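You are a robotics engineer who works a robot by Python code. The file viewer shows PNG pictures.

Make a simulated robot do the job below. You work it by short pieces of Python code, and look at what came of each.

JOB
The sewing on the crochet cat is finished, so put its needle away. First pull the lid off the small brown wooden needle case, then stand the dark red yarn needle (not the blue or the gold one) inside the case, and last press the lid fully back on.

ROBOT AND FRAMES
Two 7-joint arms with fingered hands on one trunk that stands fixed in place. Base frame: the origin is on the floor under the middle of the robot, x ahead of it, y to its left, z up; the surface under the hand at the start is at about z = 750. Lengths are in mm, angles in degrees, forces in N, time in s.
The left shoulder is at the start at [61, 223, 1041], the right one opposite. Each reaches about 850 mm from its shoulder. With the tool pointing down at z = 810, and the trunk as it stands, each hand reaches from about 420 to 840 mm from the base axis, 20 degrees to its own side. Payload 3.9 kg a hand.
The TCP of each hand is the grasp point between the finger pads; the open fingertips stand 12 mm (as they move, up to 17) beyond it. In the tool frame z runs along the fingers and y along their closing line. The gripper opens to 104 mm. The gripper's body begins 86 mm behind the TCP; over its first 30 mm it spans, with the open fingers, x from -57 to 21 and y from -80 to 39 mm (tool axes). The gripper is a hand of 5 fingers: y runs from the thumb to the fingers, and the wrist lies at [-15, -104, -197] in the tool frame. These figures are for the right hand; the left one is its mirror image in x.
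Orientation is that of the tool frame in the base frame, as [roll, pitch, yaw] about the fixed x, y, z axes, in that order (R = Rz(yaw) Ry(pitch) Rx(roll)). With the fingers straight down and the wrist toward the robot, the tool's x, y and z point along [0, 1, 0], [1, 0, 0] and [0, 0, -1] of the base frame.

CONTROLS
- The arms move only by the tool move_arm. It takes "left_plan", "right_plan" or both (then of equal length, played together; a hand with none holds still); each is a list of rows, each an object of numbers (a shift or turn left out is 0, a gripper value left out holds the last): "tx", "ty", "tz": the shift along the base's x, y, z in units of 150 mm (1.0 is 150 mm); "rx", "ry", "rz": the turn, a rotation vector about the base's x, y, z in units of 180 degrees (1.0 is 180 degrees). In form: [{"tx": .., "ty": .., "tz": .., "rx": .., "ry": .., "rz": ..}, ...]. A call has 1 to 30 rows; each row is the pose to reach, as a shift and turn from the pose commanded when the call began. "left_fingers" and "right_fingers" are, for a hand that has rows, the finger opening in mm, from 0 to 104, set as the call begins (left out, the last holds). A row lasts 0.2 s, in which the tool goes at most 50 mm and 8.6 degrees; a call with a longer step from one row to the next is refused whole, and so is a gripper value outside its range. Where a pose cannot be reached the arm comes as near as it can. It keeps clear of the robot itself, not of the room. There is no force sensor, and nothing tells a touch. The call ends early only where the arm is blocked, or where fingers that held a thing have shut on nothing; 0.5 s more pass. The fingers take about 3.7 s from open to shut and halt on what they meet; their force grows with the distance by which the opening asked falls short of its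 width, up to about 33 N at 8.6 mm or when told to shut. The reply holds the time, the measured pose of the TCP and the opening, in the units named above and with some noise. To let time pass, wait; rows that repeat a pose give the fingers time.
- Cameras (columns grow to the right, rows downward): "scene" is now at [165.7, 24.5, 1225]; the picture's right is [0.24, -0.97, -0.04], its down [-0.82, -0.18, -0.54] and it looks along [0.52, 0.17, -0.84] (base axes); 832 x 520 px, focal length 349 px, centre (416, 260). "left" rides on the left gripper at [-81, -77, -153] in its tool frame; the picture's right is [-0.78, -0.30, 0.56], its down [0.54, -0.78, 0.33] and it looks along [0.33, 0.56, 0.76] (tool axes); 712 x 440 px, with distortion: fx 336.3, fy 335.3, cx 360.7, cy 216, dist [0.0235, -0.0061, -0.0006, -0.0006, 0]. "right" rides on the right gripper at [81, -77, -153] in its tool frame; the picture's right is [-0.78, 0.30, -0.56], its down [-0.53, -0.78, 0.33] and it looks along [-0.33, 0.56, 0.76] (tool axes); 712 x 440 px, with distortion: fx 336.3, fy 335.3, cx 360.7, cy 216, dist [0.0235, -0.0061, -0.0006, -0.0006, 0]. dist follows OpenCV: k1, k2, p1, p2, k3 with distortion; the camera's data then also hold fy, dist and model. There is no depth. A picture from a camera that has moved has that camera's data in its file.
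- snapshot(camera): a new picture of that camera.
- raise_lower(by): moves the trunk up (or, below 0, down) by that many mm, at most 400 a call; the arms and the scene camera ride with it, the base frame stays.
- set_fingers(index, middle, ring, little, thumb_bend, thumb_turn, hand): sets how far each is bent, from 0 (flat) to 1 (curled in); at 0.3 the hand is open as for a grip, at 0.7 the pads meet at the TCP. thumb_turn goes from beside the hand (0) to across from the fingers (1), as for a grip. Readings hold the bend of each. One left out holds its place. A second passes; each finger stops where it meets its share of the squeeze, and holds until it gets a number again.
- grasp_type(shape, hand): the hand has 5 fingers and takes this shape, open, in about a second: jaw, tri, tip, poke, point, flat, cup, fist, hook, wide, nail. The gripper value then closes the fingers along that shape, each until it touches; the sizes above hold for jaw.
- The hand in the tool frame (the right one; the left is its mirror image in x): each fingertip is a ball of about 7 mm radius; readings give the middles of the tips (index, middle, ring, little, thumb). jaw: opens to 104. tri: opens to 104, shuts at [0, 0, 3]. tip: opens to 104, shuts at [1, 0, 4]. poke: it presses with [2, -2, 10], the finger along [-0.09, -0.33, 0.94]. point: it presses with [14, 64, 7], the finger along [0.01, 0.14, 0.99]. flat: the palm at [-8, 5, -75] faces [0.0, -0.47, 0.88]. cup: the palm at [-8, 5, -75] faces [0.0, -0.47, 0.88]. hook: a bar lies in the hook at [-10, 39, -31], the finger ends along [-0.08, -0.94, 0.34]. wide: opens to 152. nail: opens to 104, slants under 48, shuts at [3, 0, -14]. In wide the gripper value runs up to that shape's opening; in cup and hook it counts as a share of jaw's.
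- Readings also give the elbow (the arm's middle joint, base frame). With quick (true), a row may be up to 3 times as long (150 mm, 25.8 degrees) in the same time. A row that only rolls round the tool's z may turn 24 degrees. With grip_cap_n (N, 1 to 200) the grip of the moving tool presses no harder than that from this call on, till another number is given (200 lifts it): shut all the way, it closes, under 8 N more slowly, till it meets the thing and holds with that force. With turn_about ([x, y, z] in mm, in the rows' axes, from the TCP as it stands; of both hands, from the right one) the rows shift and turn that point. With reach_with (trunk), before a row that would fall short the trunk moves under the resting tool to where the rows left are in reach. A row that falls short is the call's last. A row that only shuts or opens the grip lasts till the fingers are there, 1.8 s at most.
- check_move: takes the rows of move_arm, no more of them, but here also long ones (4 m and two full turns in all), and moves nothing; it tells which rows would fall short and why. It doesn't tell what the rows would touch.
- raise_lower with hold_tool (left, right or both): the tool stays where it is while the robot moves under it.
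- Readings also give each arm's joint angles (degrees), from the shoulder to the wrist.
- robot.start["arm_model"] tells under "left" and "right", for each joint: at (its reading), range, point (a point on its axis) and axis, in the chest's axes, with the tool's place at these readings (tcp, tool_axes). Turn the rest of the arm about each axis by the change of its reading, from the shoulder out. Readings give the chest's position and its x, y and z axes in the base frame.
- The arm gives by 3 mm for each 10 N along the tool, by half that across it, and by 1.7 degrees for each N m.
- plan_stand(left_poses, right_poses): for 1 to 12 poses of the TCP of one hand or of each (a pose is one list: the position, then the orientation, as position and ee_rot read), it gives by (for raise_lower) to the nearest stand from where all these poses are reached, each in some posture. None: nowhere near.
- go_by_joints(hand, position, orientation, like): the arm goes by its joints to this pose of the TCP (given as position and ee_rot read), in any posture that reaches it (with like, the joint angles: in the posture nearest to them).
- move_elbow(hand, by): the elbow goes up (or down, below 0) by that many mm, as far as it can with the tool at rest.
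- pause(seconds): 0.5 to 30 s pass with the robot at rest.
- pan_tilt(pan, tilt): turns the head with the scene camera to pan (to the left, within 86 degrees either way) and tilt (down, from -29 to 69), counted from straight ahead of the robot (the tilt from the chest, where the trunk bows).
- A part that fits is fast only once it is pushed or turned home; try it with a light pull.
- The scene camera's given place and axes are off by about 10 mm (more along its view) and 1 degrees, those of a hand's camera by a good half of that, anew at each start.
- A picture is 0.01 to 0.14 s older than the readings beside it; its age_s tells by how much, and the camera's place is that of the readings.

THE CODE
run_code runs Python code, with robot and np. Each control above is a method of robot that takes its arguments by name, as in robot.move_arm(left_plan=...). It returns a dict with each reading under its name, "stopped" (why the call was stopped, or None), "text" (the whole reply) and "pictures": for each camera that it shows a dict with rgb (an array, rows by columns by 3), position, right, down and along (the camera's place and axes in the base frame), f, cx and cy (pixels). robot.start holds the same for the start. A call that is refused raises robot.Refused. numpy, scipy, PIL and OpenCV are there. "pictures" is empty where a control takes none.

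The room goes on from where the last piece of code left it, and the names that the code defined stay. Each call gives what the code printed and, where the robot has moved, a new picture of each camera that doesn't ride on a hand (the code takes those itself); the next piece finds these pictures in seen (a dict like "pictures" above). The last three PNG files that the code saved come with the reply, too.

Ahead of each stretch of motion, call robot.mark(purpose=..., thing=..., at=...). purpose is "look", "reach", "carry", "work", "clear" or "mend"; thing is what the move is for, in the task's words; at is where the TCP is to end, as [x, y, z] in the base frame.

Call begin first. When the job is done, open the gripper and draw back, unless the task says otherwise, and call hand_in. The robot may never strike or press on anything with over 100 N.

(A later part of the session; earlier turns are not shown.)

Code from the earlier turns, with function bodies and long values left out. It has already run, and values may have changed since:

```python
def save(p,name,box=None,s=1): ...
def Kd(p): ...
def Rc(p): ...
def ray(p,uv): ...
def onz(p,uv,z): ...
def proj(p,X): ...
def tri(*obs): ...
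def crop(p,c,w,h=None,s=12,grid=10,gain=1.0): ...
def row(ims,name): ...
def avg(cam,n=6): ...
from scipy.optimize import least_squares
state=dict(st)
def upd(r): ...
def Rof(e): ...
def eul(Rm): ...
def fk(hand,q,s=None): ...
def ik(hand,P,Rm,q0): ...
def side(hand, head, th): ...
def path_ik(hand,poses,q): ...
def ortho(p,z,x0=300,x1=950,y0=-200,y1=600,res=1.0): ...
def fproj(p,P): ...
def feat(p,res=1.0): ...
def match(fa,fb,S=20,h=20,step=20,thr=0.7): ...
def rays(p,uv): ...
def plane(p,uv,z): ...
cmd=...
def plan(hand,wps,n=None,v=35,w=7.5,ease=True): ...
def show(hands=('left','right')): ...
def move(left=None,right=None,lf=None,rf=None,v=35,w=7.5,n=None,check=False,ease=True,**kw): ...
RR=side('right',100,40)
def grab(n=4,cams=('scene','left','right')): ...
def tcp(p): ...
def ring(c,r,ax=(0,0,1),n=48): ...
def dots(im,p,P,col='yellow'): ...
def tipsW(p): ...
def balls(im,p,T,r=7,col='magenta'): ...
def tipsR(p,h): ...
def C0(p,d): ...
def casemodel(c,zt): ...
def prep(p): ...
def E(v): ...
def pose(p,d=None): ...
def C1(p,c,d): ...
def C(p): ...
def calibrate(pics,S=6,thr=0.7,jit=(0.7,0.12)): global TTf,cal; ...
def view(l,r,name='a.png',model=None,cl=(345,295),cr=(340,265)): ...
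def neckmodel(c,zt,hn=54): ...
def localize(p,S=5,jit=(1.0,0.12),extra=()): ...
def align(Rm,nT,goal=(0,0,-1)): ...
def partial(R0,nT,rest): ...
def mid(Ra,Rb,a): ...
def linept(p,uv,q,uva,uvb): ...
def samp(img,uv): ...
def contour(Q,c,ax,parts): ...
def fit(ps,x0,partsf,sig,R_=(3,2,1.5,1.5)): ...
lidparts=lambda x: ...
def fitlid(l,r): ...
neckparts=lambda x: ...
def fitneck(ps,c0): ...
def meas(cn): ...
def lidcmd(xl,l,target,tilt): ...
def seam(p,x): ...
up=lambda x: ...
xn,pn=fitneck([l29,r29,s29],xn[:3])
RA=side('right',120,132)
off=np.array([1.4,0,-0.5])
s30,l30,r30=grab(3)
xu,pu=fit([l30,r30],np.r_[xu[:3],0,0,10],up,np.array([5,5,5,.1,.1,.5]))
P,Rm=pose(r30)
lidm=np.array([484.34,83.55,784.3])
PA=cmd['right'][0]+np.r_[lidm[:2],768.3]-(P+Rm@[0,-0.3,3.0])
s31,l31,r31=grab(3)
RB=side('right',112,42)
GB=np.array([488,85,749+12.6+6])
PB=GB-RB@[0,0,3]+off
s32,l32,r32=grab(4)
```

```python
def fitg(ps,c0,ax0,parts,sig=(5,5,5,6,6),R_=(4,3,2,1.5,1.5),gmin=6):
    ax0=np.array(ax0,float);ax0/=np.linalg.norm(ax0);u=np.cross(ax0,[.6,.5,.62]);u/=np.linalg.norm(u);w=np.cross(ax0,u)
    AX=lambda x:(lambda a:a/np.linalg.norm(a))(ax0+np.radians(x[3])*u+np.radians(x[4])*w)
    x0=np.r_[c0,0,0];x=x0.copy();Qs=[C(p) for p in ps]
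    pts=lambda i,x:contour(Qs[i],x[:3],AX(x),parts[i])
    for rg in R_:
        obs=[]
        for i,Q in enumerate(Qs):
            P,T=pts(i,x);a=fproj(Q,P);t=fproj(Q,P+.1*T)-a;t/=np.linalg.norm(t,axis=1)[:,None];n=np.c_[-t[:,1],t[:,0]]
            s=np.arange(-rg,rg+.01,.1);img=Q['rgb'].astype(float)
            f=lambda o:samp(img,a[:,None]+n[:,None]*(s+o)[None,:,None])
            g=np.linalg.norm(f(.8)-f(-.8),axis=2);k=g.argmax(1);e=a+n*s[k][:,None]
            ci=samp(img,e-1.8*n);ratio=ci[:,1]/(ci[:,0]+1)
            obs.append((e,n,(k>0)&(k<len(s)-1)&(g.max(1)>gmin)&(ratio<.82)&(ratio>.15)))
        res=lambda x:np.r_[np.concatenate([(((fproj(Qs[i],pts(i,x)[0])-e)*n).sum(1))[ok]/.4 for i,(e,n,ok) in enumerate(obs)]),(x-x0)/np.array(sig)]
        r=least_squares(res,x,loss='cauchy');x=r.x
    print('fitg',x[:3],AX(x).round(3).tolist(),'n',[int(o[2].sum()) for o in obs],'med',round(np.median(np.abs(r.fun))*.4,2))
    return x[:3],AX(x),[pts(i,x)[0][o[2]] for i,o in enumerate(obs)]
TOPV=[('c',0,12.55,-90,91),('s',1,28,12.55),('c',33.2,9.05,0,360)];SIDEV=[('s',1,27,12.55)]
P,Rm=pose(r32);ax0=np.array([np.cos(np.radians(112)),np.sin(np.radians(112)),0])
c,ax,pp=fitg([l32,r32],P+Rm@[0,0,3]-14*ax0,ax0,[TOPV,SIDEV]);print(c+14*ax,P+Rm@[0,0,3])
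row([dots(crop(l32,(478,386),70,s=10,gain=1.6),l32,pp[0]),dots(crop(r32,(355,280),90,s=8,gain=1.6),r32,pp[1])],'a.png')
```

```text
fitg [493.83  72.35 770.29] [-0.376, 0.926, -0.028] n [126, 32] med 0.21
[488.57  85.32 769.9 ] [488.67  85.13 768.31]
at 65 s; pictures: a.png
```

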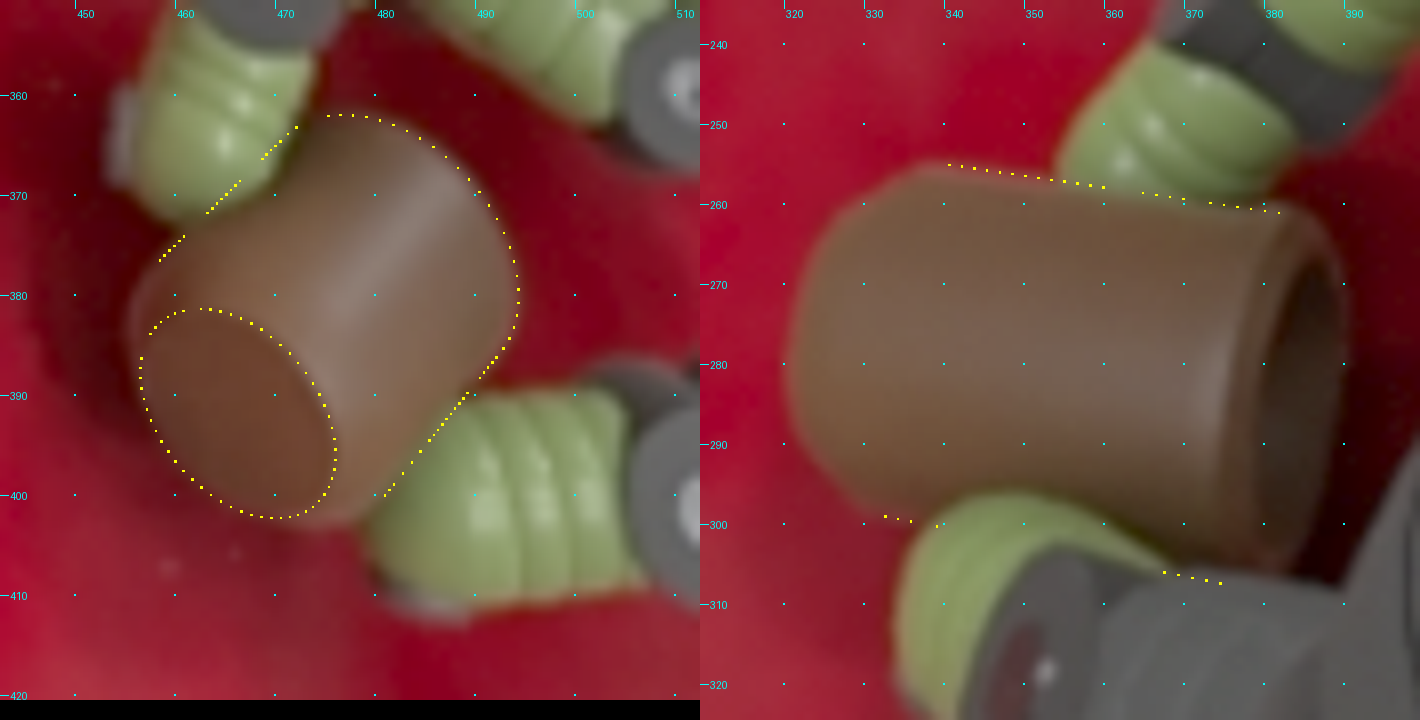

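```python
PB2=PB-[0,0,8.4]
move(right=[(PB2,RB)],n=3)
move(right=[(PB2,RB)],n=1,rf=38)
s33,l33,r33=grab(4);localize(l33);localize(r33)
c,ax,pp=fitg([l33,r33],c-[0,0,8.4],ax,[TOPV,SIDEV]);P,Rm=pose(r33);print(c+14*ax,P+Rm@[0,0,3])
view(l33,r33,cl=(480,360))
```

```text
right pos [488.5, 83.6, 763.9] cmd [490.2  82.9 760.7] drot [-0.   0.1 -0. ] w 21.5 elbow [281.3, -341.0, 963.1] q [58.5, 24.5, -83.6, 80.7, -99.6, 20.5, -142.8]
   tips [[0.2, 16.9, 3.9], [-7.6, -2.0, -58.9], [-25.6, -3.6, -66.0], [-37.3, -5.2, -71.4], [0.3, -16.7, 2.3]]
chest [-10.4, 1.5, 1143.1] t 65.6
right pos [487.9, 83.6, 761.3] cmd [490.2  82.9 760.7] drot [-0.   0.1 -0.2] w 37.9 elbow [279.7, -340.4, 962.9] q [58.4, 24.4, -83.6, 80.6, -99.7, 20.4, -142.7]
   tips [[-0.3, 26.0, 4.3], [-7.4, -3.4, -48.0], [-24.6, -6.7, -57.5], [-36.3, -6.8, -64.2], [0.4, -25.8, 2.9]]
chest [-10.3, 1.5, 1143.0] t 67.1
left n 532 d [ 0.15 -0.43  0.17  0.03  0.03  0.03] med 0.12970227205107676
right n 811 d [-0.33  0.01  0.25  0.01  0.01  0.09] med 0.1571382745663925
fitg [493.73  72.26 761.85] [-0.387, 0.922, -0.012] n [137, 51] med 0.2
[488.32  85.17 761.68] [488.09  85.47 759.61]
at 67 s; pictures: scene, a.png
```

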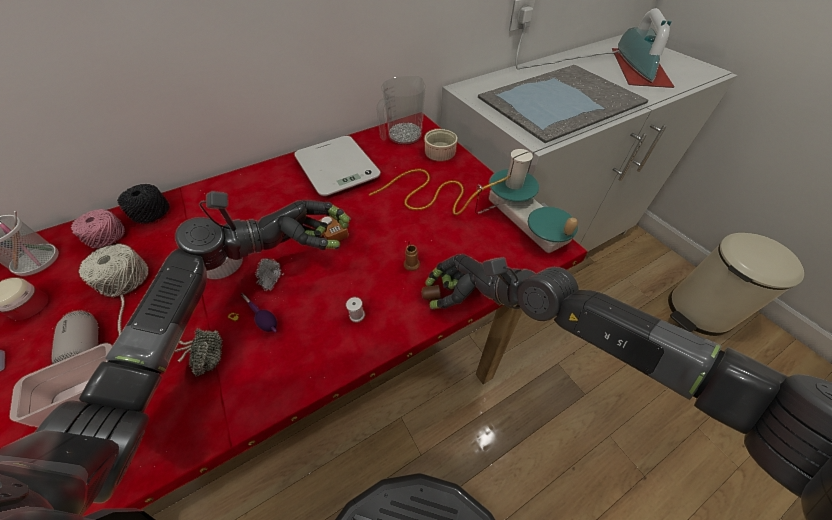

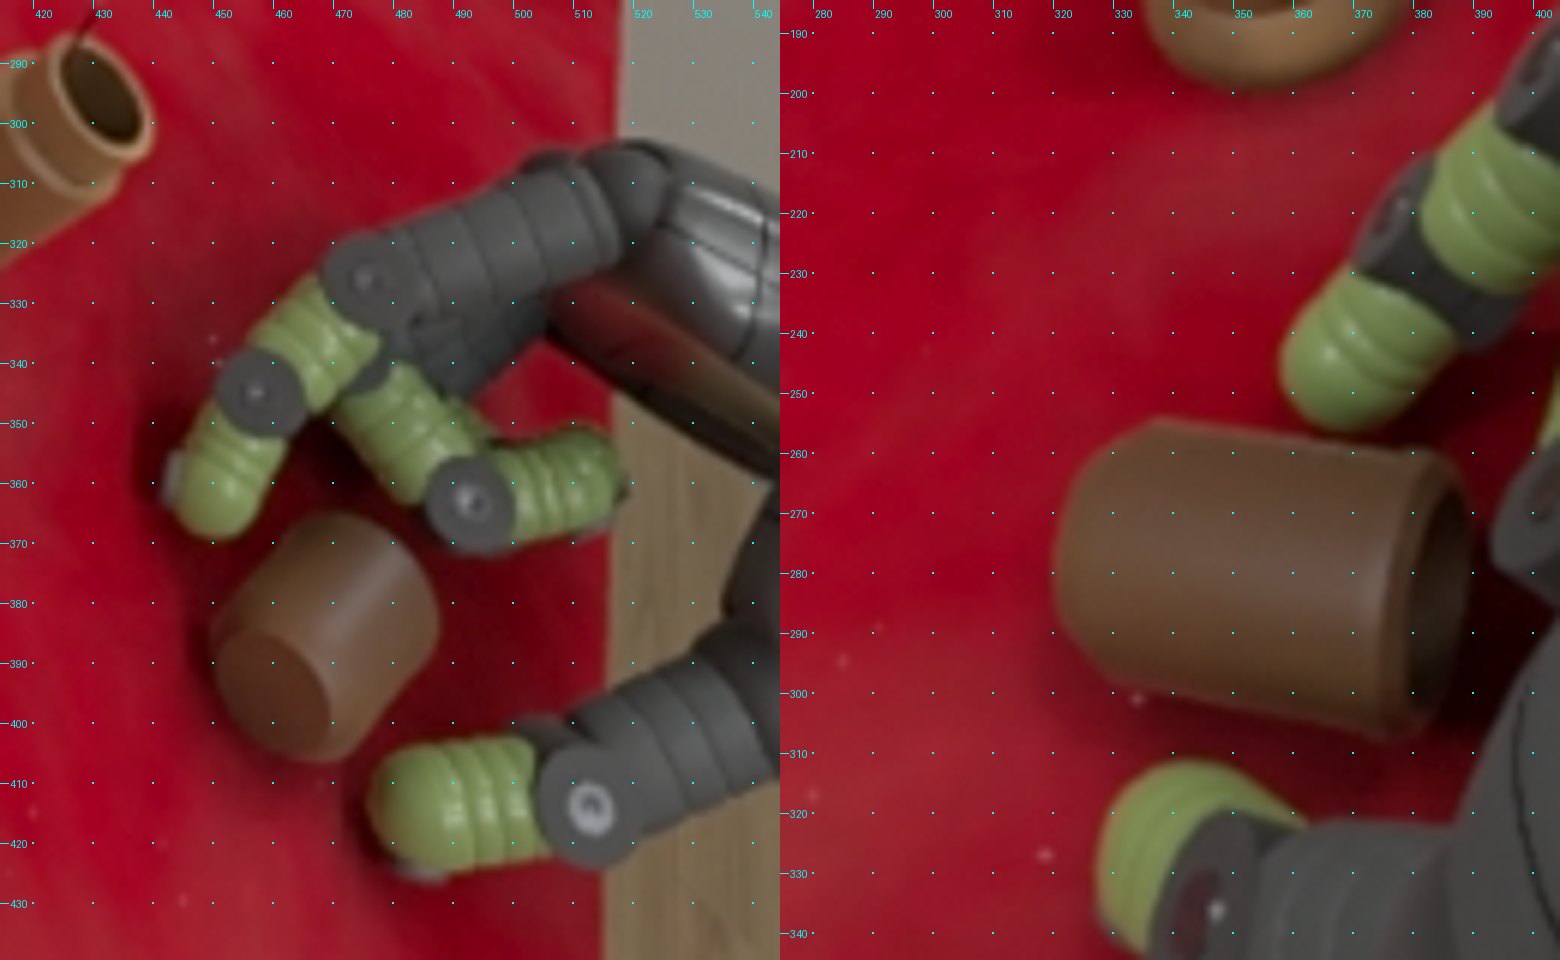

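```python
RC=side('right',112.6,122);GC=c+18*ax;GC[2]=761.7
G0=np.array([488.3,85.3,764])
offB=PB2-P;offA=np.array([2.1,0,-0.2])
w_=lambda G,Rm,o:(G-Rm@[0,0,3.1]+o,Rm)
wps=[w_(G0,mid(RB,RC,.15),offB),w_(G0+[0,0,1],mid(RB,RC,.5),(offA+offB)/2),w_(GC+[0,0,2],mid(RB,RC,.85),offA),w_(GC,RC,offA)]
robot.mark(purpose='mend',thing='lid of the needle case',at=wps[-1][0].round().tolist())
move(right=wps)
s34,l34,r34=grab(4);localize(l34);localize(r34)
P,Rm=pose(r34);print(GC,P+Rm@[0,0,3.1])
c2,ax2,pp=fitg([r34],c,ax,[TOPV],sig=(3,3,.3,2,2),gmin=4);print(c2+18*ax2)
view(l34,r34,cl=(480,360),model=np.vstack([ring(c,12.55,ax),ring(c+33.2*ax,9.05,ax)]))
```

```text
right pos [486.7, 90.1, 766.6] cmd [488.2  90.4 764.1] drot [ 0.  -0.1  0.1] w 38.0 elbow [327.0, -164.6, 1008.7] q [71.2, -7.3, -100.7, 76.6, -157.0, 89.4, -119.9]
   tips [[-0.3, 26.0, 4.3], [-7.4, -3.4, -48.0], [-25.0, -6.9, -54.9], [-37.7, -7.4, -62.1], [0.4, -25.8, 2.9]]
chest [-9.9, 2.7, 1142.1] t 70.2
left n 544 d [ 0.09 -0.35  0.15  0.02  0.02  0.04] med 0.13218071535649756
right n 121 d [-1.15  0.59  0.39 -0.07 -0.02  0.06] med 0.23049534295108742
[486.78  88.86 761.7 ] [486.68  89.26 763.31]
fitg [493.56  71.99 761.64] [-0.388, 0.922, -0.002] n [126] med 0.21
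[486.58  88.59 761.61]
at 70 s; pictures: scene, a.png
```

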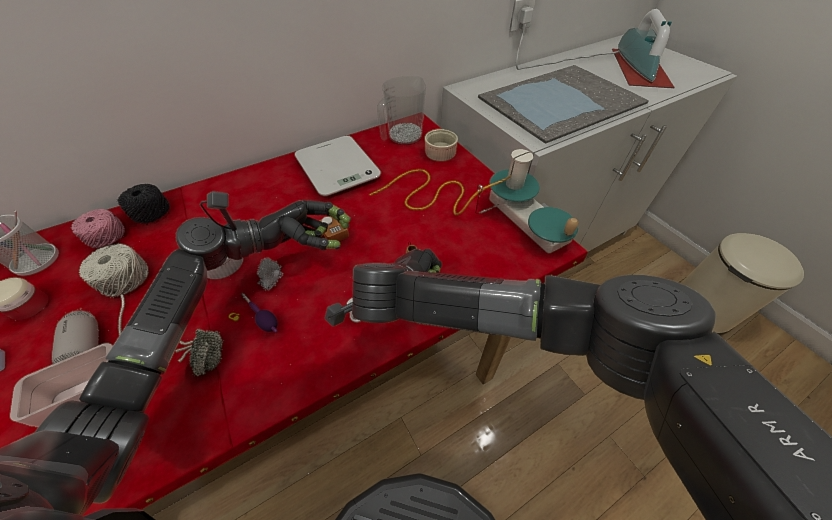

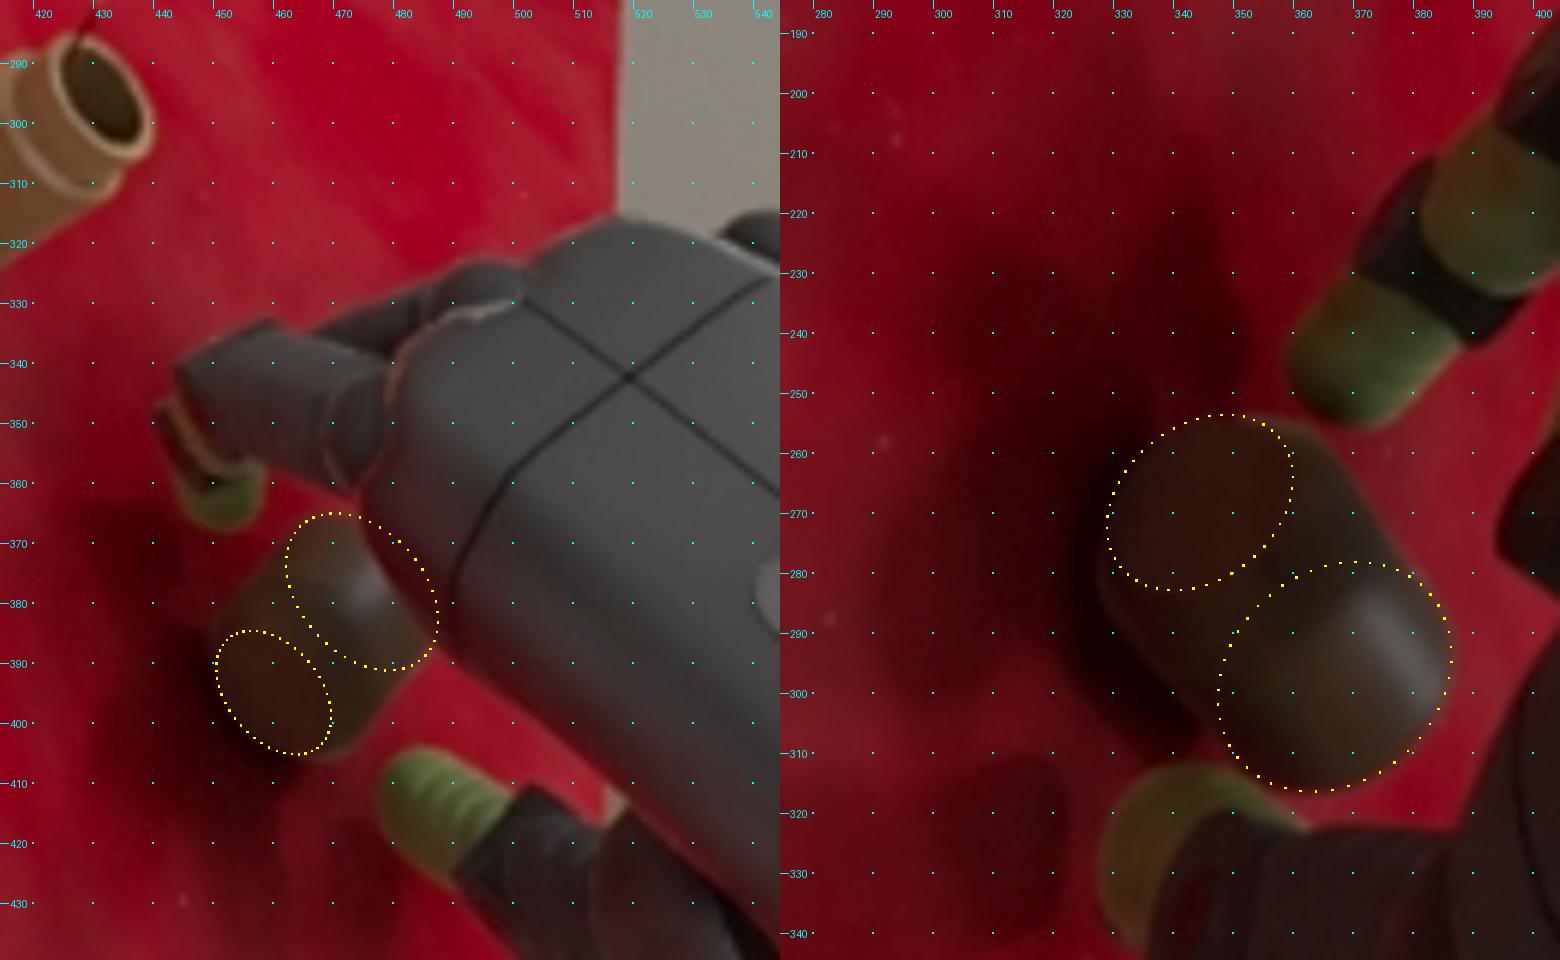

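```python
PC=cmd['right'][0]+[-0.2,-0.3,-1.6]
move(right=[(PC,RC)],n=1)
move(right=[(PC,RC)],n=1,rf=0,grip_cap_n=7)
r=upd(robot.grasp_type(shape='tip',hand='left'));show()
s35,l35,r35=grab(3);localize(l35);localize(r35)
c,ax,pp=fitg([l35,r35],c,ax,[TOPV,TOPV],gmin=4);P,Rm=pose(r35);cT=(c-P)@Rm;aT=ax@Rm;print(cT,aT)
view(l35,r35,cl=(480,360))
```

```text
right pos [486.7, 90.0, 764.4] cmd [488.   90.1 762.5] drot [ 0.1 -0.  -0. ] w 38.0 elbow [325.2, -160.1, 1009.4] q [71.0, -7.4, -100.8, 76.3, -157.0, 89.3, -119.7]
   tips [[-0.3, 26.0, 4.3], [-7.4, -3.4, -48.0], [-25.0, -6.9, -54.9], [-37.7, -7.4, -62.1], [0.4, -25.8, 2.9]]
chest [-9.8, 2.5, 1142.1] t 70.9
right pos [486.6, 90.0, 764.3] cmd [488.   90.1 762.5] drot [ 0.1 -0.  -0. ] w 18.6 elbow [325.2, -160.1, 1009.4] q [71.0, -7.4, -100.8, 76.3, -157.0, 89.2, -119.7]
   tips [[0.9, 15.7, 3.9], [-7.7, -2.7, -52.9], [-25.7, -7.4, -61.2], [-36.7, -7.3, -66.2], [-0.5, -18.4, 2.6]]
chest [-9.8, 2.5, 1142.1] t 72.6
left pos [518.6, 276.3, 852.4] cmd [520. 275. 850.] drot [0.2 0.2 0. ] w 97.5 elbow [100.4, 411.0, 882.0] q [14.3, 34.8, 3.4, 83.9, 100.7, -56.8, 8.1]
   tips [[-0.6, 58.5, 2.6], [8.6, -4.2, -44.8], [25.4, -6.7, -54.8], [36.2, -8.8, -60.4], [0.7, -59.0, 1.0]]
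right pos [486.6, 90.0, 764.3] cmd [488.   90.1 762.5] drot [ 0.1 -0.  -0. ] w 19.5 elbow [325.2, -160.1, 1009.4] q [71.0, -7.4, -100.8, 76.3, -157.0, 89.2, -119.7]
   tips [[0.9, 15.7, 3.9], [-8.1, -2.2, -57.6], [-24.4, -5.0, -64.6], [-37.1, -6.0, -70.1], [-0.5, -18.4, 2.6]]
chest [-9.8, 2.5, 1142.1] t 73.5
left n 581 d [ 0.14 -0.42  0.14  0.02  0.03  0.02] med 0.13436082736694743
right n 93 d [-0.76  0.34 -1.   -0.02 -0.06 -0.03] med 0.15464596473300674
fitg [492.59  71.63 761.58] [-0.407, 0.913, -0.007] n [117, 103] med 0.27
[-15.87  -1.44  11.31] [ 0.85 -0.03 -0.52]
at 74 s; pictures: scene, a.png
```

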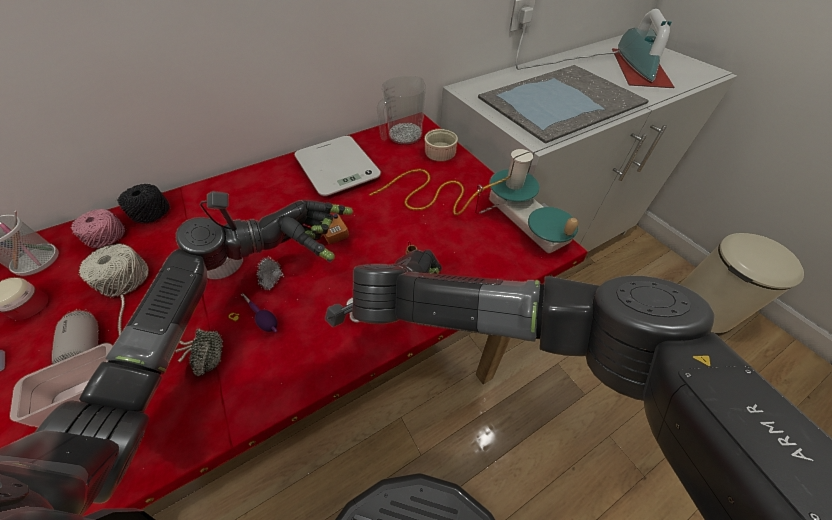

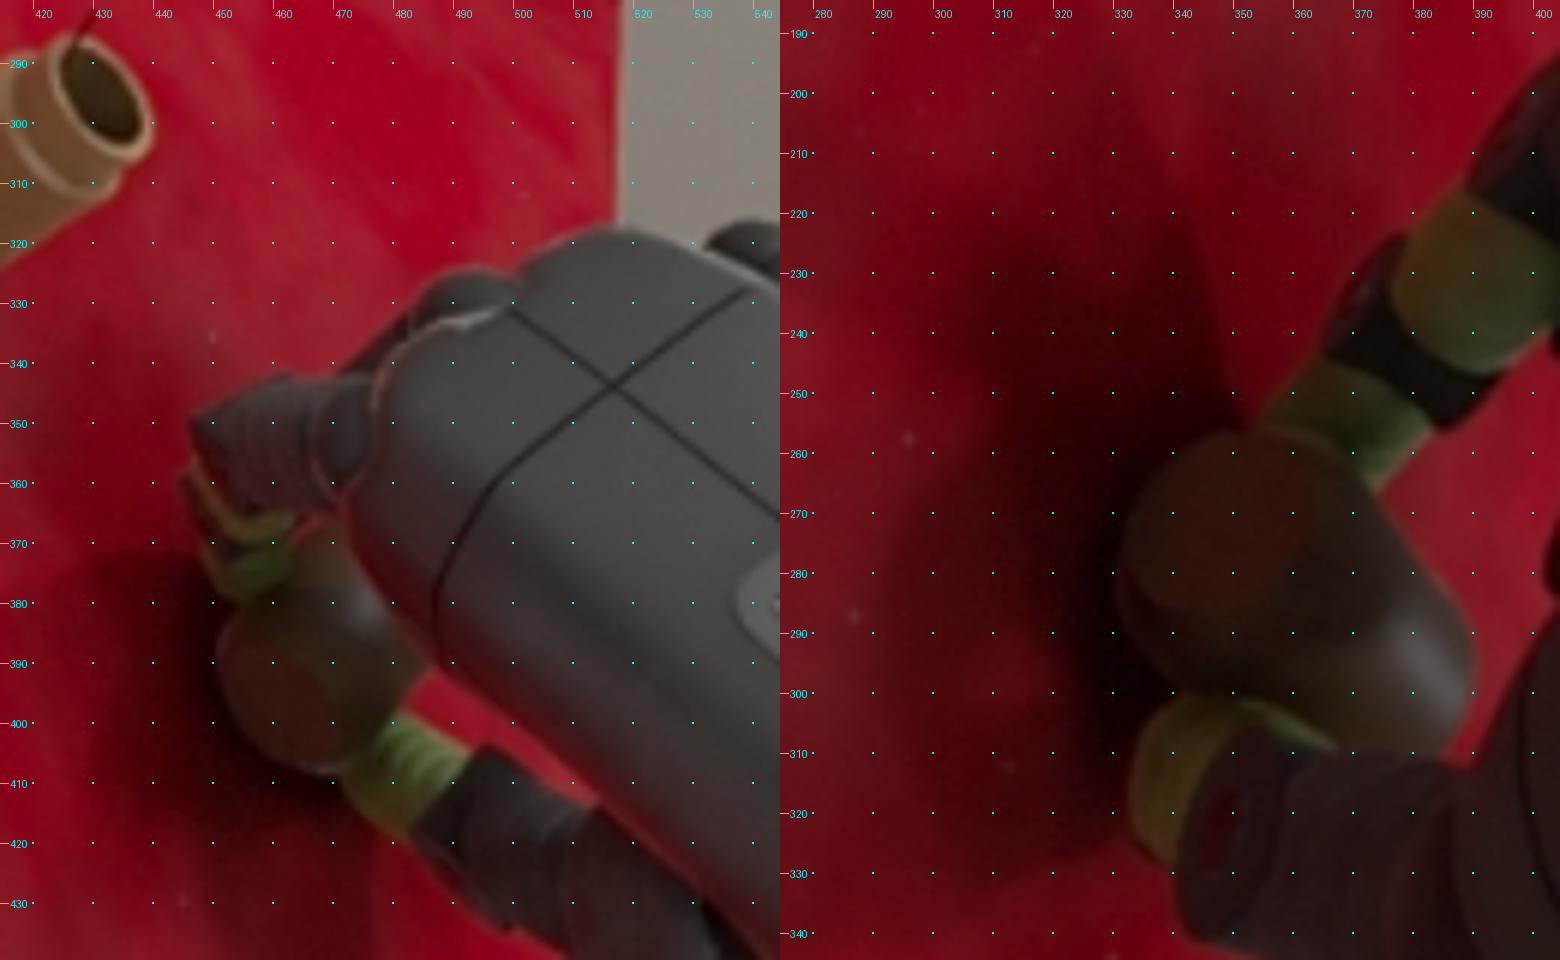

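```python
RD=align(side('right',100,32),aT,(0,0,1));PD=np.array([561,148.3,829])-RD@cT+[1.5,-0.4,-1.2]
RL6=side('left',-90,42);PH=np.array([555,143,771.5])-RL6@[0,0,3.1]+[1.0,0.3,-2.2]
robot.mark(purpose='carry',thing='lid of the needle case',at=PD.round().tolist())
move(left=[(PH-105*RL6[:,2]+[-12,10,0],RL6)],right=[(PC+[0,0,25],mid(RC,RD,.1)),((505,88,830),mid(RC,RD,.6)),((540,112,850),RD)],lf=44,v=20)
if not state['stopped'] and state['right_width']>15:
    move(left=[(PH-45*RL6[:,2],RL6),(PH,RL6)],right=[(PD,RD)],v=20)
def fitlidR(l,r):
    P,Rm=pose(r);c,ax,pp=fitg([l,r],P+Rm@cT,Rm@aT,[TOPV,TOPV]);print('tilt',np.degrees(ax[:2]),'top',(c+33.2*ax),'in tool',(c-P)@Rm);return c,ax,pp
s36,l36,r36=grab(4);localize(l36);localize(r36)
c,ax,pp=fitlidR(l36,r36)
xn,pn=fitneck([l36,r36],xn[:3]);P,Rm=pose(l36);print('left pinch',P+Rm@[0,0,3.1])
view(l36,r36,cl=(375,245),cr=(355,290))
```

```text
left pos [543.0, 233.6, 843.9] cmd [544.  233.6 841.6] drot [ 0.2 -0.1  0.3] w 43.5 elbow [143.5, 429.7, 908.2] q [25.7, 40.2, -13.3, 90.5, 77.7, -55.8, 20.7]
   tips [[-0.1, 28.9, 3.7], [8.7, -4.2, -46.3], [25.4, -6.7, -54.8], [36.3, -9.4, -62.2], [-0.2, -30.7, 3.2]]
right pos [540.0, 111.6, 850.1] cmd [540. 112. 850.] drot [ 0.1  0.  -0. ] w 21.0 elbow [285.5, -321.6, 957.1] q [56.9, 20.7, -70.1, 82.7, -118.0, 25.7, -116.4]
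   tips [[-0.2, 14.9, 4.0], [-8.1, -2.2, -57.6], [-24.7, -4.5, -65.3], [-37.1, -6.0, -70.1], [0.7, -18.8, 3.2]]
chest [-8.7, 0.5, 1142.8] t 76.8
left pos [553.9, 145.8, 775.4] cmd [556.  145.6 771.4] drot [ 0.  -0.   0.2] w 43.5 elbow [153.7, 373.1, 876.5] q [25.8, 28.9, -21.2, 85.4, 66.5, -47.5, 22.0]
   tips [[-0.1, 28.9, 3.7], [8.7, -4.2, -46.3], [25.4, -6.7, -54.8], [36.3, -9.4, -62.2], [-0.2, -30.7, 3.2]]
right pos [563.6, 146.8, 846.9] cmd [564.6 146.9 847.2] drot [ 0.1 -0.2 -0.1] w 18.5 elbow [302.2, -277.4, 965.1] q [59.8, 13.2, -71.6, 72.1, -113.4, 24.0, -121.3]
   tips [[0.9, 15.8, 3.5], [-8.1, -2.2, -57.6], [-24.7, -4.5, -65.3], [-37.1, -6.0, -70.1], [0.7, -18.0, 3.3]]
chest [-8.6, 0.5, 1142.8] t 78.8
left n 436 d [ 0.59 -0.16 -0.13  0.08 -0.06  0.01] med 0.13654091689193137
right n 683 d [-0.16  0.46  0.45 -0.06  0.    0.05] med 0.1366350529694671
fitg [562.44 148.77 828.29] [0.016, -0.003, 1.0] n [115, 104] med 0.2
tilt [ 0.89 -0.2 ] top [562.95 148.65 861.49] in tool [-15.48  -0.85  11.55]
code39:12: RuntimeWarning: invalid value encountered in sqrt
  P.append(c+hs*ax+r*(r/D*u+sg*np.sqrt(1-(r/D)**2)*w));T.append(np.tile(sg*ax,(len(hs),1)))
fit [552.39 145.22 806.02   1.63  -0.84  12.09] n [np.int64(120), np.int64(21)] med px 0.19322867989785247
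left pinch [555.71 143.21 771.66]
at 79 s; pictures: scene, a.png
```

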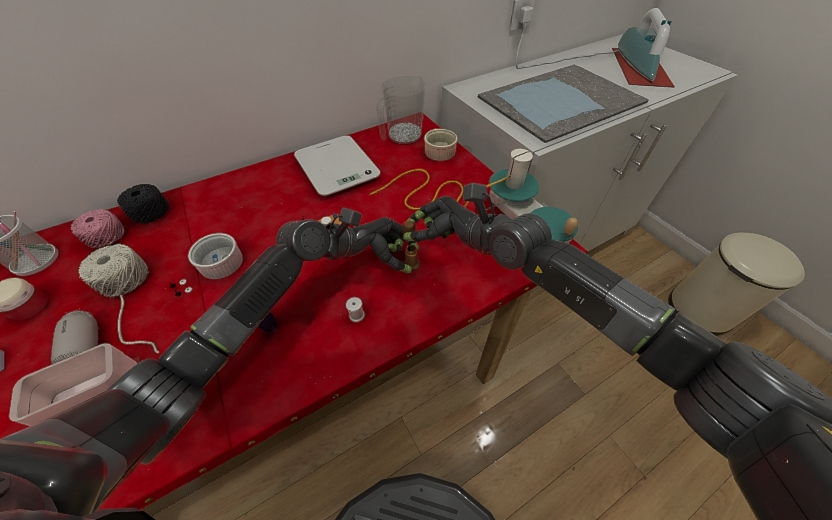

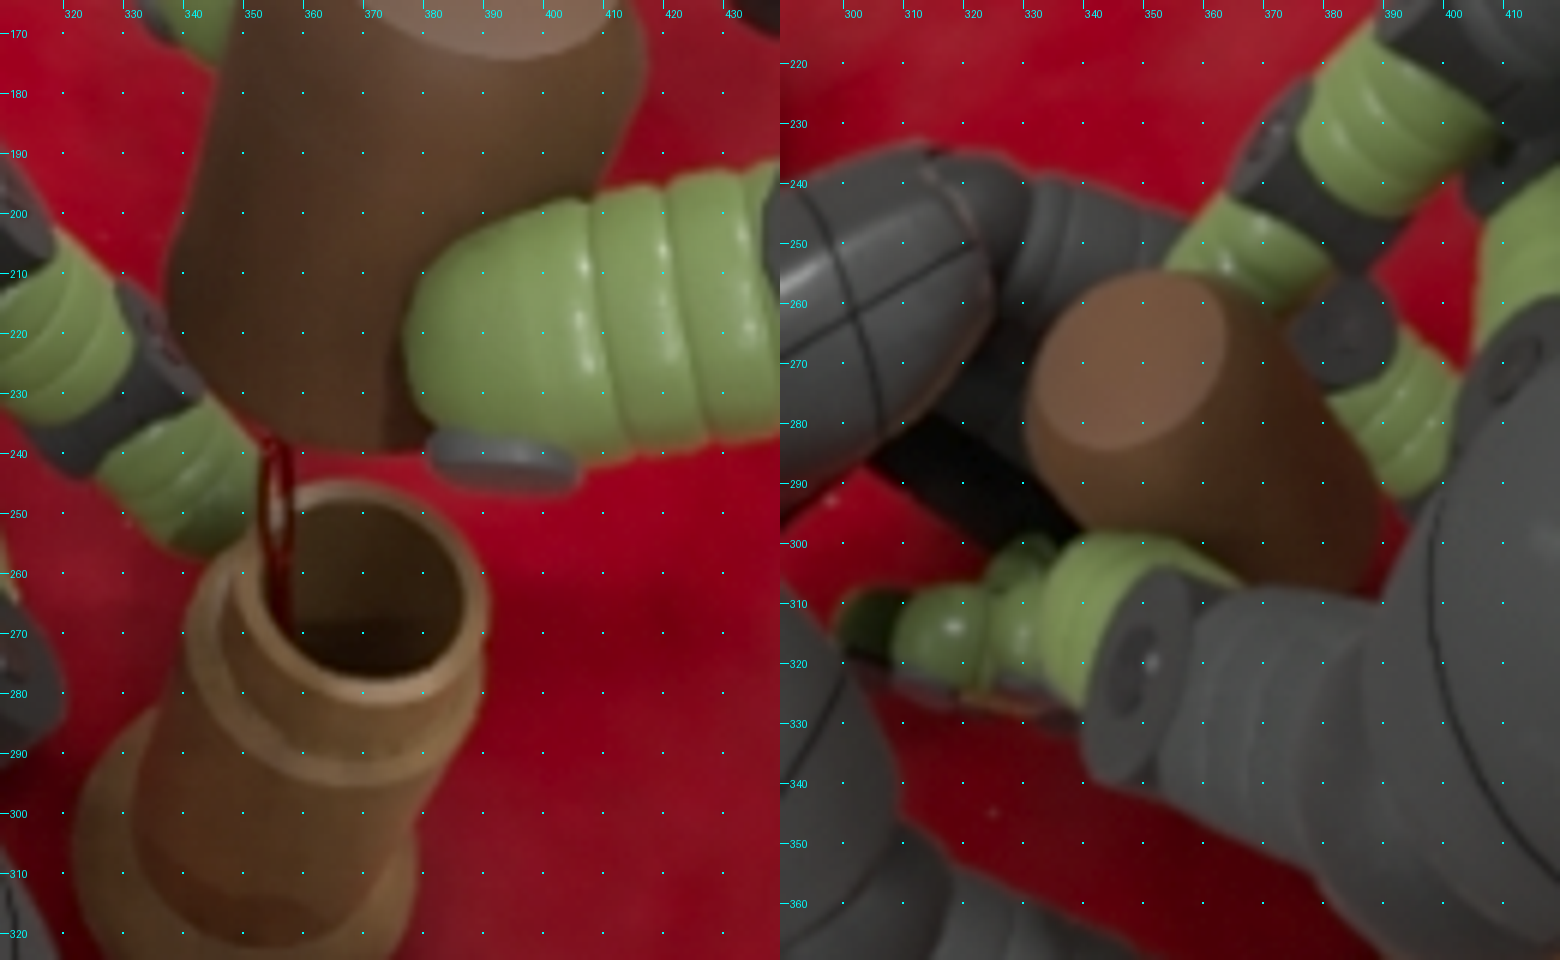

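```python
def fitneckL(l,c0): return fit([l],np.r_[c0[:2],801.25,0,0,12.7],neckparts,np.array([5,5,.02,1,1,.1]),R_=(3,2,1.5,1.2,1.2))
xn,pn=fitneckL(l36,[555,143]);print(plane(C(l36),[(354.5,237.5)],812.8))
PH2=PH+np.r_[xn[:2]-[555.71-0.6,143.21],0]
robot.mark(purpose='reach',thing='needle case',at=PH2.round().tolist())
move(left=[(PH2,RL6)],n=1,lf=0,grip_cap_n=7)
s37,l37,r37=grab(4);localize(l37);localize(r37)
c,ax,pp=fitlidR(l37,r37)
xn,pn=fitneckL(l37,xn[:2])
view(l37,r37,cl=(375,255),cr=(355,290))
```

```text
fit [554.8  143.12 801.25  -1.53   1.17  12.74] n [np.int64(116)] med px 0.19763987361603516
[[562.67 151.05 812.8 ]]
left pos [554.0, 145.4, 773.2] cmd [555.7 145.5 771.4] drot [ 0.  -0.1  0.2] w 17.5 elbow [154.1, 375.5, 876.9] q [25.6, 28.9, -21.2, 85.6, 66.4, -47.4, 22.0]
   tips [[-0.2, 16.8, 3.3], [8.3, -3.0, -51.7], [24.3, -6.7, -60.0], [36.0, -8.1, -66.2], [-0.1, -16.8, 3.5]]
chest [-8.6, 0.4, 1142.8] t 80.5
left n 433 d [-0.04 -0.1   0.56  0.08  0.03  0.01] med 0.1264150329315612
right n 693 d [-0.09  0.44  0.46 -0.07  0.03  0.03] med 0.14680744595511896
fitg [562.33 148.63 828.19] [0.021, -0.003, 1.0] n [114, 102] med 0.2
tilt [ 1.19 -0.18] top [563.01 148.53 861.38] in tool [-15.5   -1.    11.62]
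fit [555.22 144.07 801.25  -1.19   2.14  12.75] n [np.int64(126)] med px 0.2045947084893637
at 81 s; pictures: scene, a.png
```

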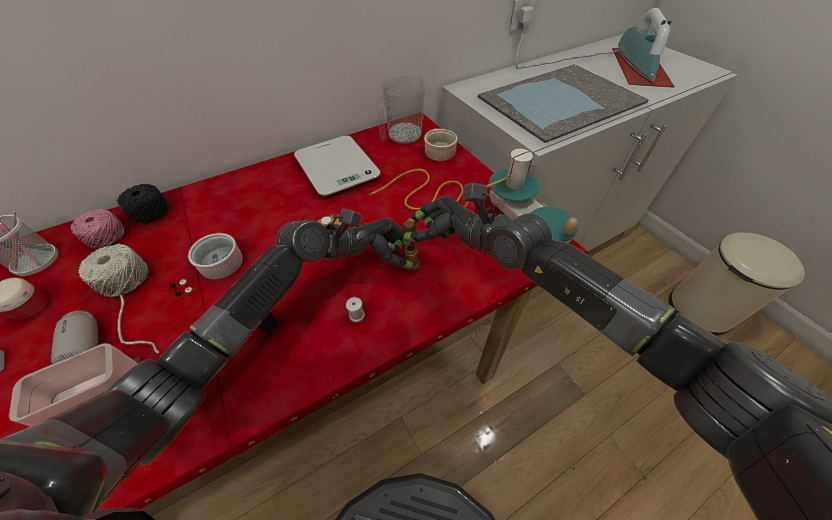

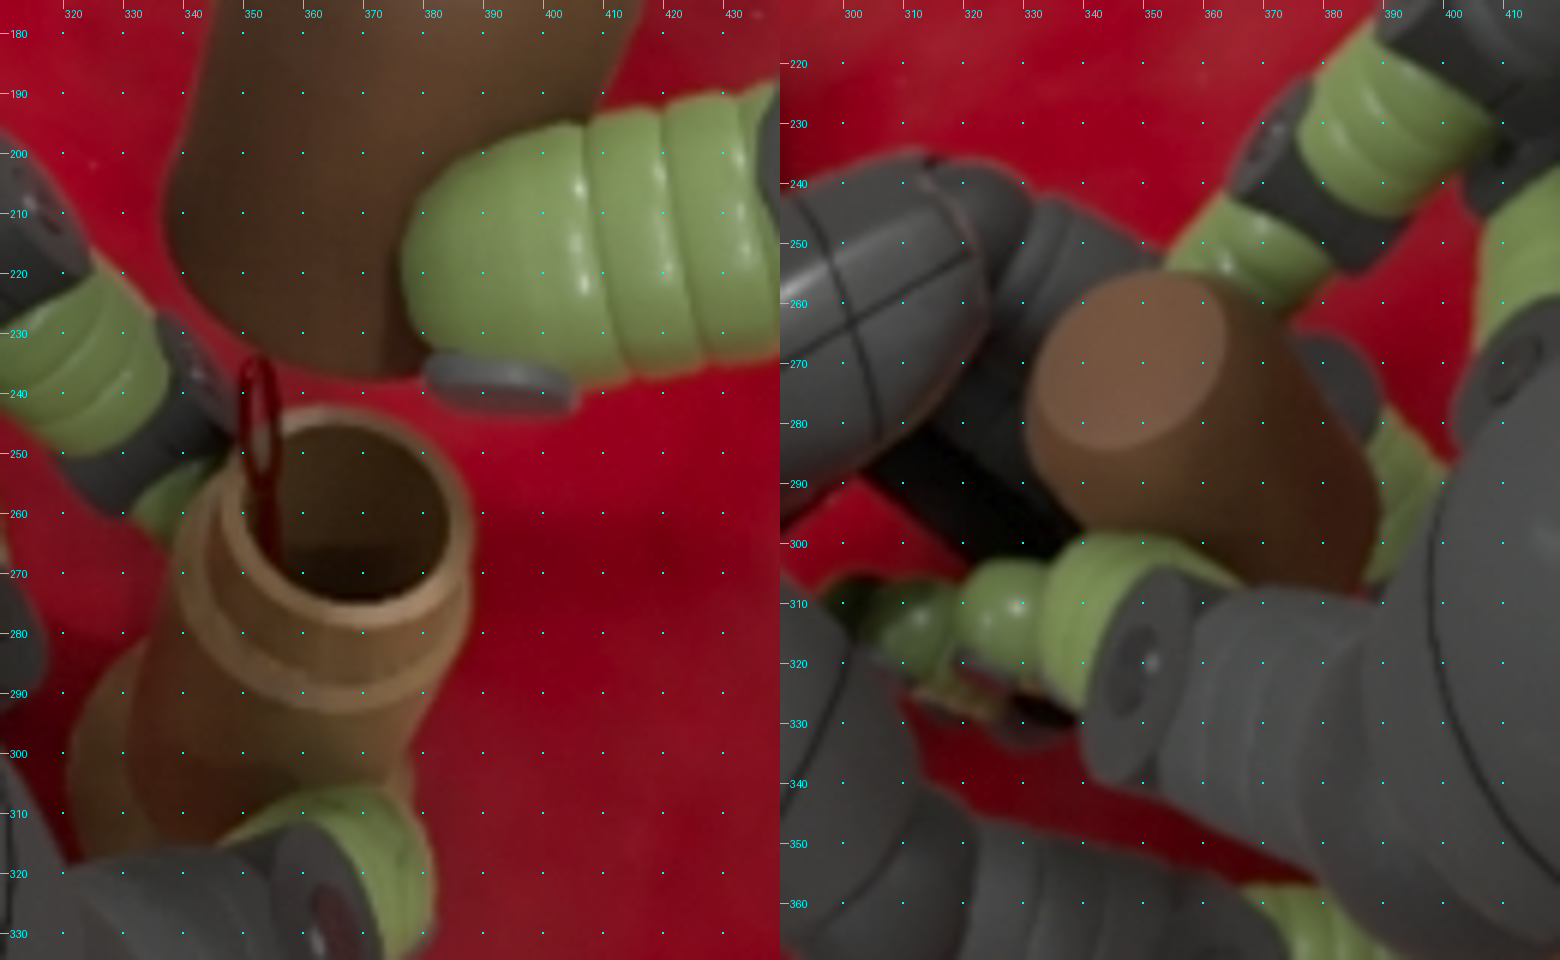

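```python
print(plane(C(l37),[(352.3,234.3)],812.8))
def lidcmdR(c,r,target,tilt):
    dR=E([tilt[1],-tilt[0],0]);piv=c-pose(r)[0]
    return cmd['right'][0]+piv-dR@piv+np.array(target)-c,dR@cmd['right'][1]
wps=[lidcmdR(c,r37,t,(1.0,-0.4)) for t in ((562.3,150.5,819),(562.2,150.4,807),(555.2,144.05,805.7))]
robot.mark(purpose='carry',thing='lid of the needle case',at=wps[-1][0].round().tolist())
move(right=wps,n=9)
s38,l38,r38=grab(4);localize(l38);localize(r38)
c,ax,pp=fitlidR(l38,r38);show(['left'])
bodyparts=lambda x:[('c',-9,x[5],-80,80),('s',-30,-11,x[5])]
def fitbody(l): return fit([l],np.r_[xn[:2],801.25,xn[3:5],12.7],bodyparts,np.array([5,5,.02,.5,.5,.05]),R_=(2,1.5,1.2,1.2))[0]
b0=fitbody(l37);b1=fitbody(l38);print('neck now',xn[:2]+b1[:2]-b0[:2])
view(l38,r38,cl=(375,255),cr=(355,290))
```

```text
[[563.29 151.67 812.8 ]]
right pos [555.0, 142.6, 825.9] cmd [557.2 142.5 824.7] drot [-0.   0.4 -0.1] w 19.0 elbow [292.8, -281.3, 953.1] q [57.6, 13.8, -72.4, 72.1, -114.7, 21.9, -122.1]
   tips [[0.9, 15.8, 3.5], [-8.1, -2.2, -57.6], [-24.7, -4.5, -65.3], [-37.1, -6.0, -70.1], [1.7, -18.6, 3.1]]
chest [-8.7, 0.4, 1142.8] t 82.7
left n 417 d [-0.11 -0.2   0.63  0.08  0.02  0.01] med 0.12329842362164811
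right n 663 d [ 0.53  0.18 -0.24 -0.03 -0.02  0.  ] med 0.12859739519171853
fitg [554.02 144.13 806.47] [0.045, 0.006, 0.999] n [112, 102] med 0.15
tilt [2.57 0.33] top [555.51 144.32 839.63] in tool [-15.05  -1.94  11.59]
left pos [554.0, 145.3, 773.3] cmd [555.7 145.5 771.4] drot [ 0.  -0.1  0.2] w 18.8 elbow [154.1, 375.5, 876.9] q [25.6, 28.9, -21.2, 85.5, 66.4, -47.4, 22.0]
   tips [[0.8, 16.1, 4.9], [8.4, -2.3, -59.0], [25.0, -4.8, -65.5], [37.5, -5.9, -71.2], [0.2, -18.5, 3.5]]
chest [-8.7, 0.4, 1142.8] t 82.7
fit [554.99 144.32 801.25  -1.16   2.5   12.65] n [np.int64(63)] med px 0.10465828553121392
fit [554.44 144.1  801.25  -1.32   1.83  12.54] n [np.int64(58)] med px 0.10887121823463802
neck now [554.67 143.85]
at 83 s; pictures: scene, a.png
```

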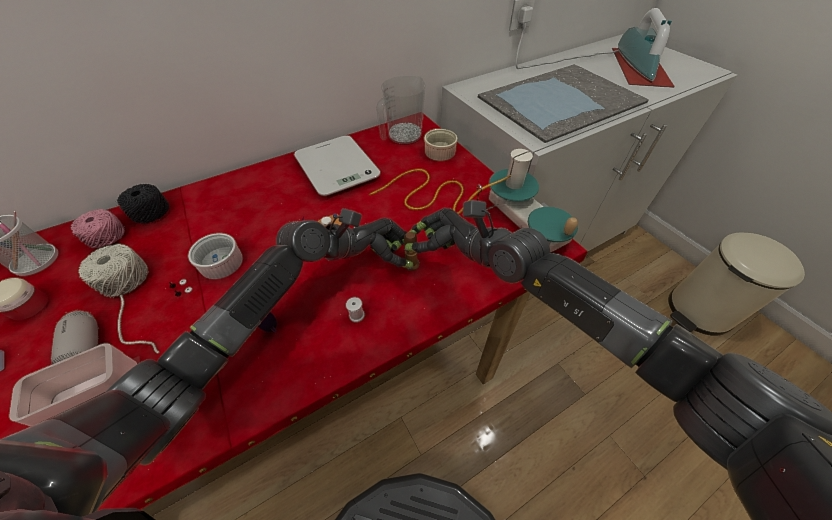

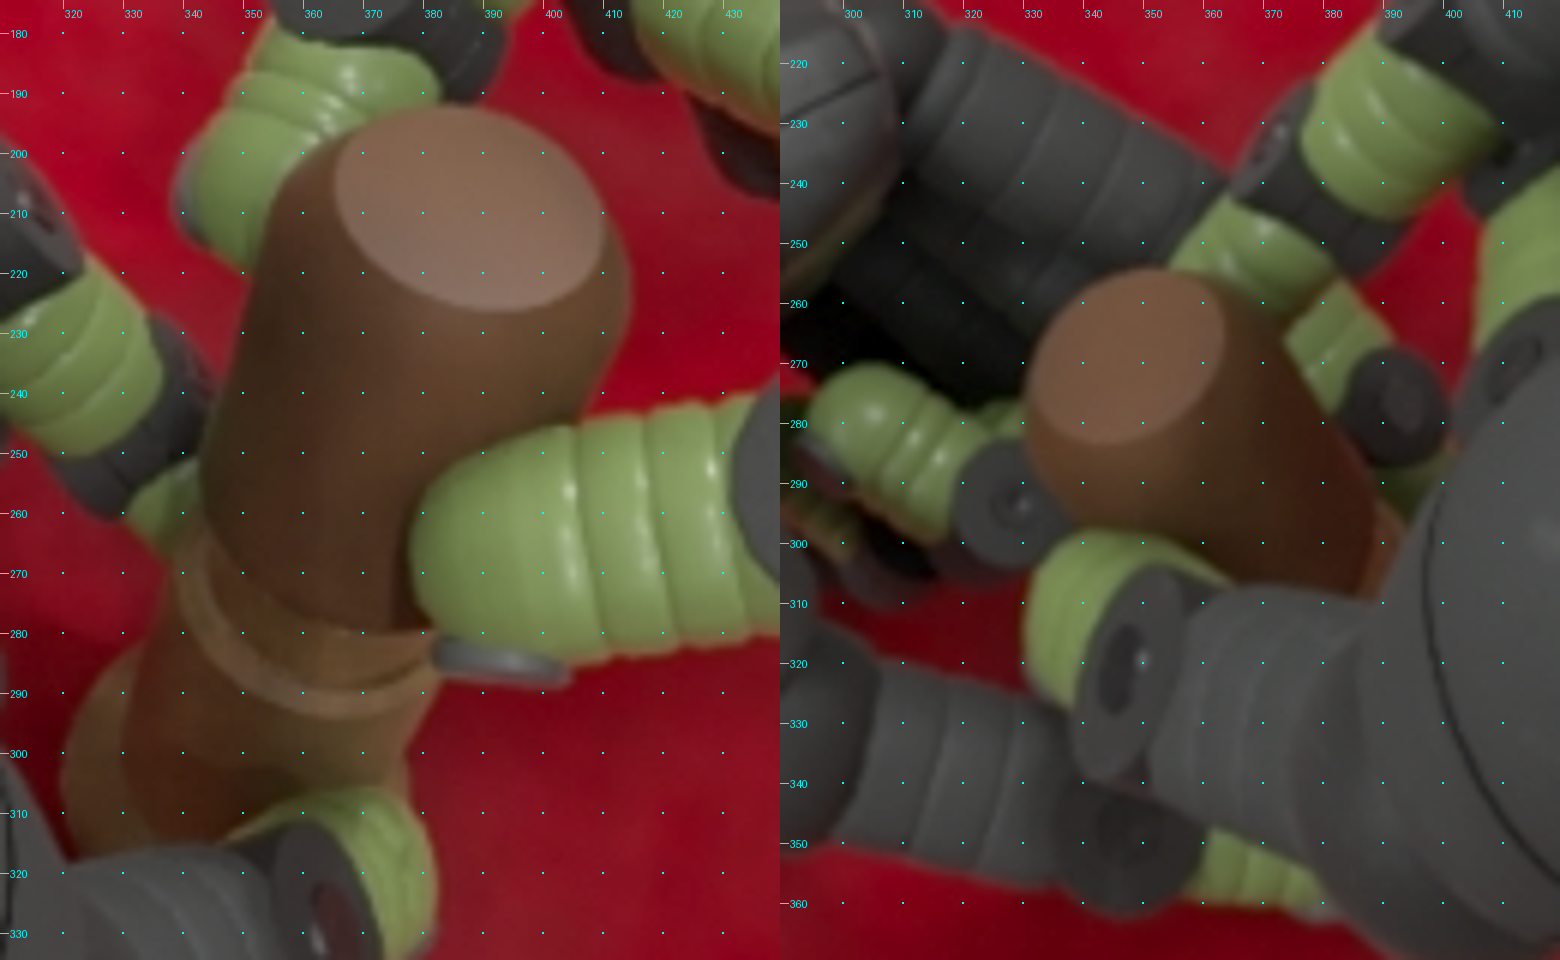

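```python
wps=[lidcmdR(c,r38,t,(2.3,0.0)) for t in ((554.7,143.9,804.5),(554.7,143.9,796))]
robot.mark(purpose='work',thing='lid of the needle case',at=wps[-1][0].round().tolist())
move(right=wps,n=7,v=3,w=1.2)
s39,l39,r39=grab(4);localize(l39);localize(r39)
c,ax,pp=fitlidR(l39,r39);show(['left'])
b1=fitbody(l39);print('neck now',xn[:2]+b1[:2]-b0[:2])
view(l39,r39,cl=(375,255),cr=(355,290))
```

```text
right pos [555.3, 142.7, 813.7] cmd [557.1 142.3 814.4] drot [0.2 0.2 0.1] w 20.8 elbow [289.5, -281.9, 948.2] q [56.5, 13.6, -73.1, 71.2, -115.7, 18.8, -123.7]
   tips [[0.9, 15.8, 3.5], [-8.1, -2.2, -57.6], [-24.7, -4.5, -65.3], [-37.1, -6.0, -70.1], [0.9, -19.1, 1.7]]
chest [-8.6, 0.4, 1142.8] t 84.4
left n 419 d [-0.02 -0.28  0.65  0.09  0.02  0.02] med 0.12943567124730393
right n 624 d [ 0.26  0.21  0.41 -0.02 -0.01 -0.04] med 0.13963686919612428
fitg [554.96 144.   796.11] [-0.009, -0.001, 1.0] n [115, 104] med 0.2
tilt [-0.53 -0.07] top [554.66 143.96 829.31] in tool [-15.19  -1.62  11.2 ]
left pos [554.0, 145.2, 773.3] cmd [555.7 145.5 771.4] drot [ 0.  -0.1  0.2] w 18.8 elbow [154.1, 375.5, 876.9] q [25.6, 28.9, -21.2, 85.5, 66.4, -47.4, 22.0]
   tips [[0.8, 16.1, 4.9], [8.4, -2.3, -59.0], [25.0, -4.8, -65.5], [37.5, -5.9, -71.2], [0.2, -18.5, 3.5]]
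chest [-8.6, 0.4, 1142.8] t 84.4
fit [554.66 143.76 801.25  -1.21   1.7   12.71] n [np.int64(42)] med px 0.13053274900690606
neck now [554.89 143.51]
at 84 s; pictures: scene, a.png
```

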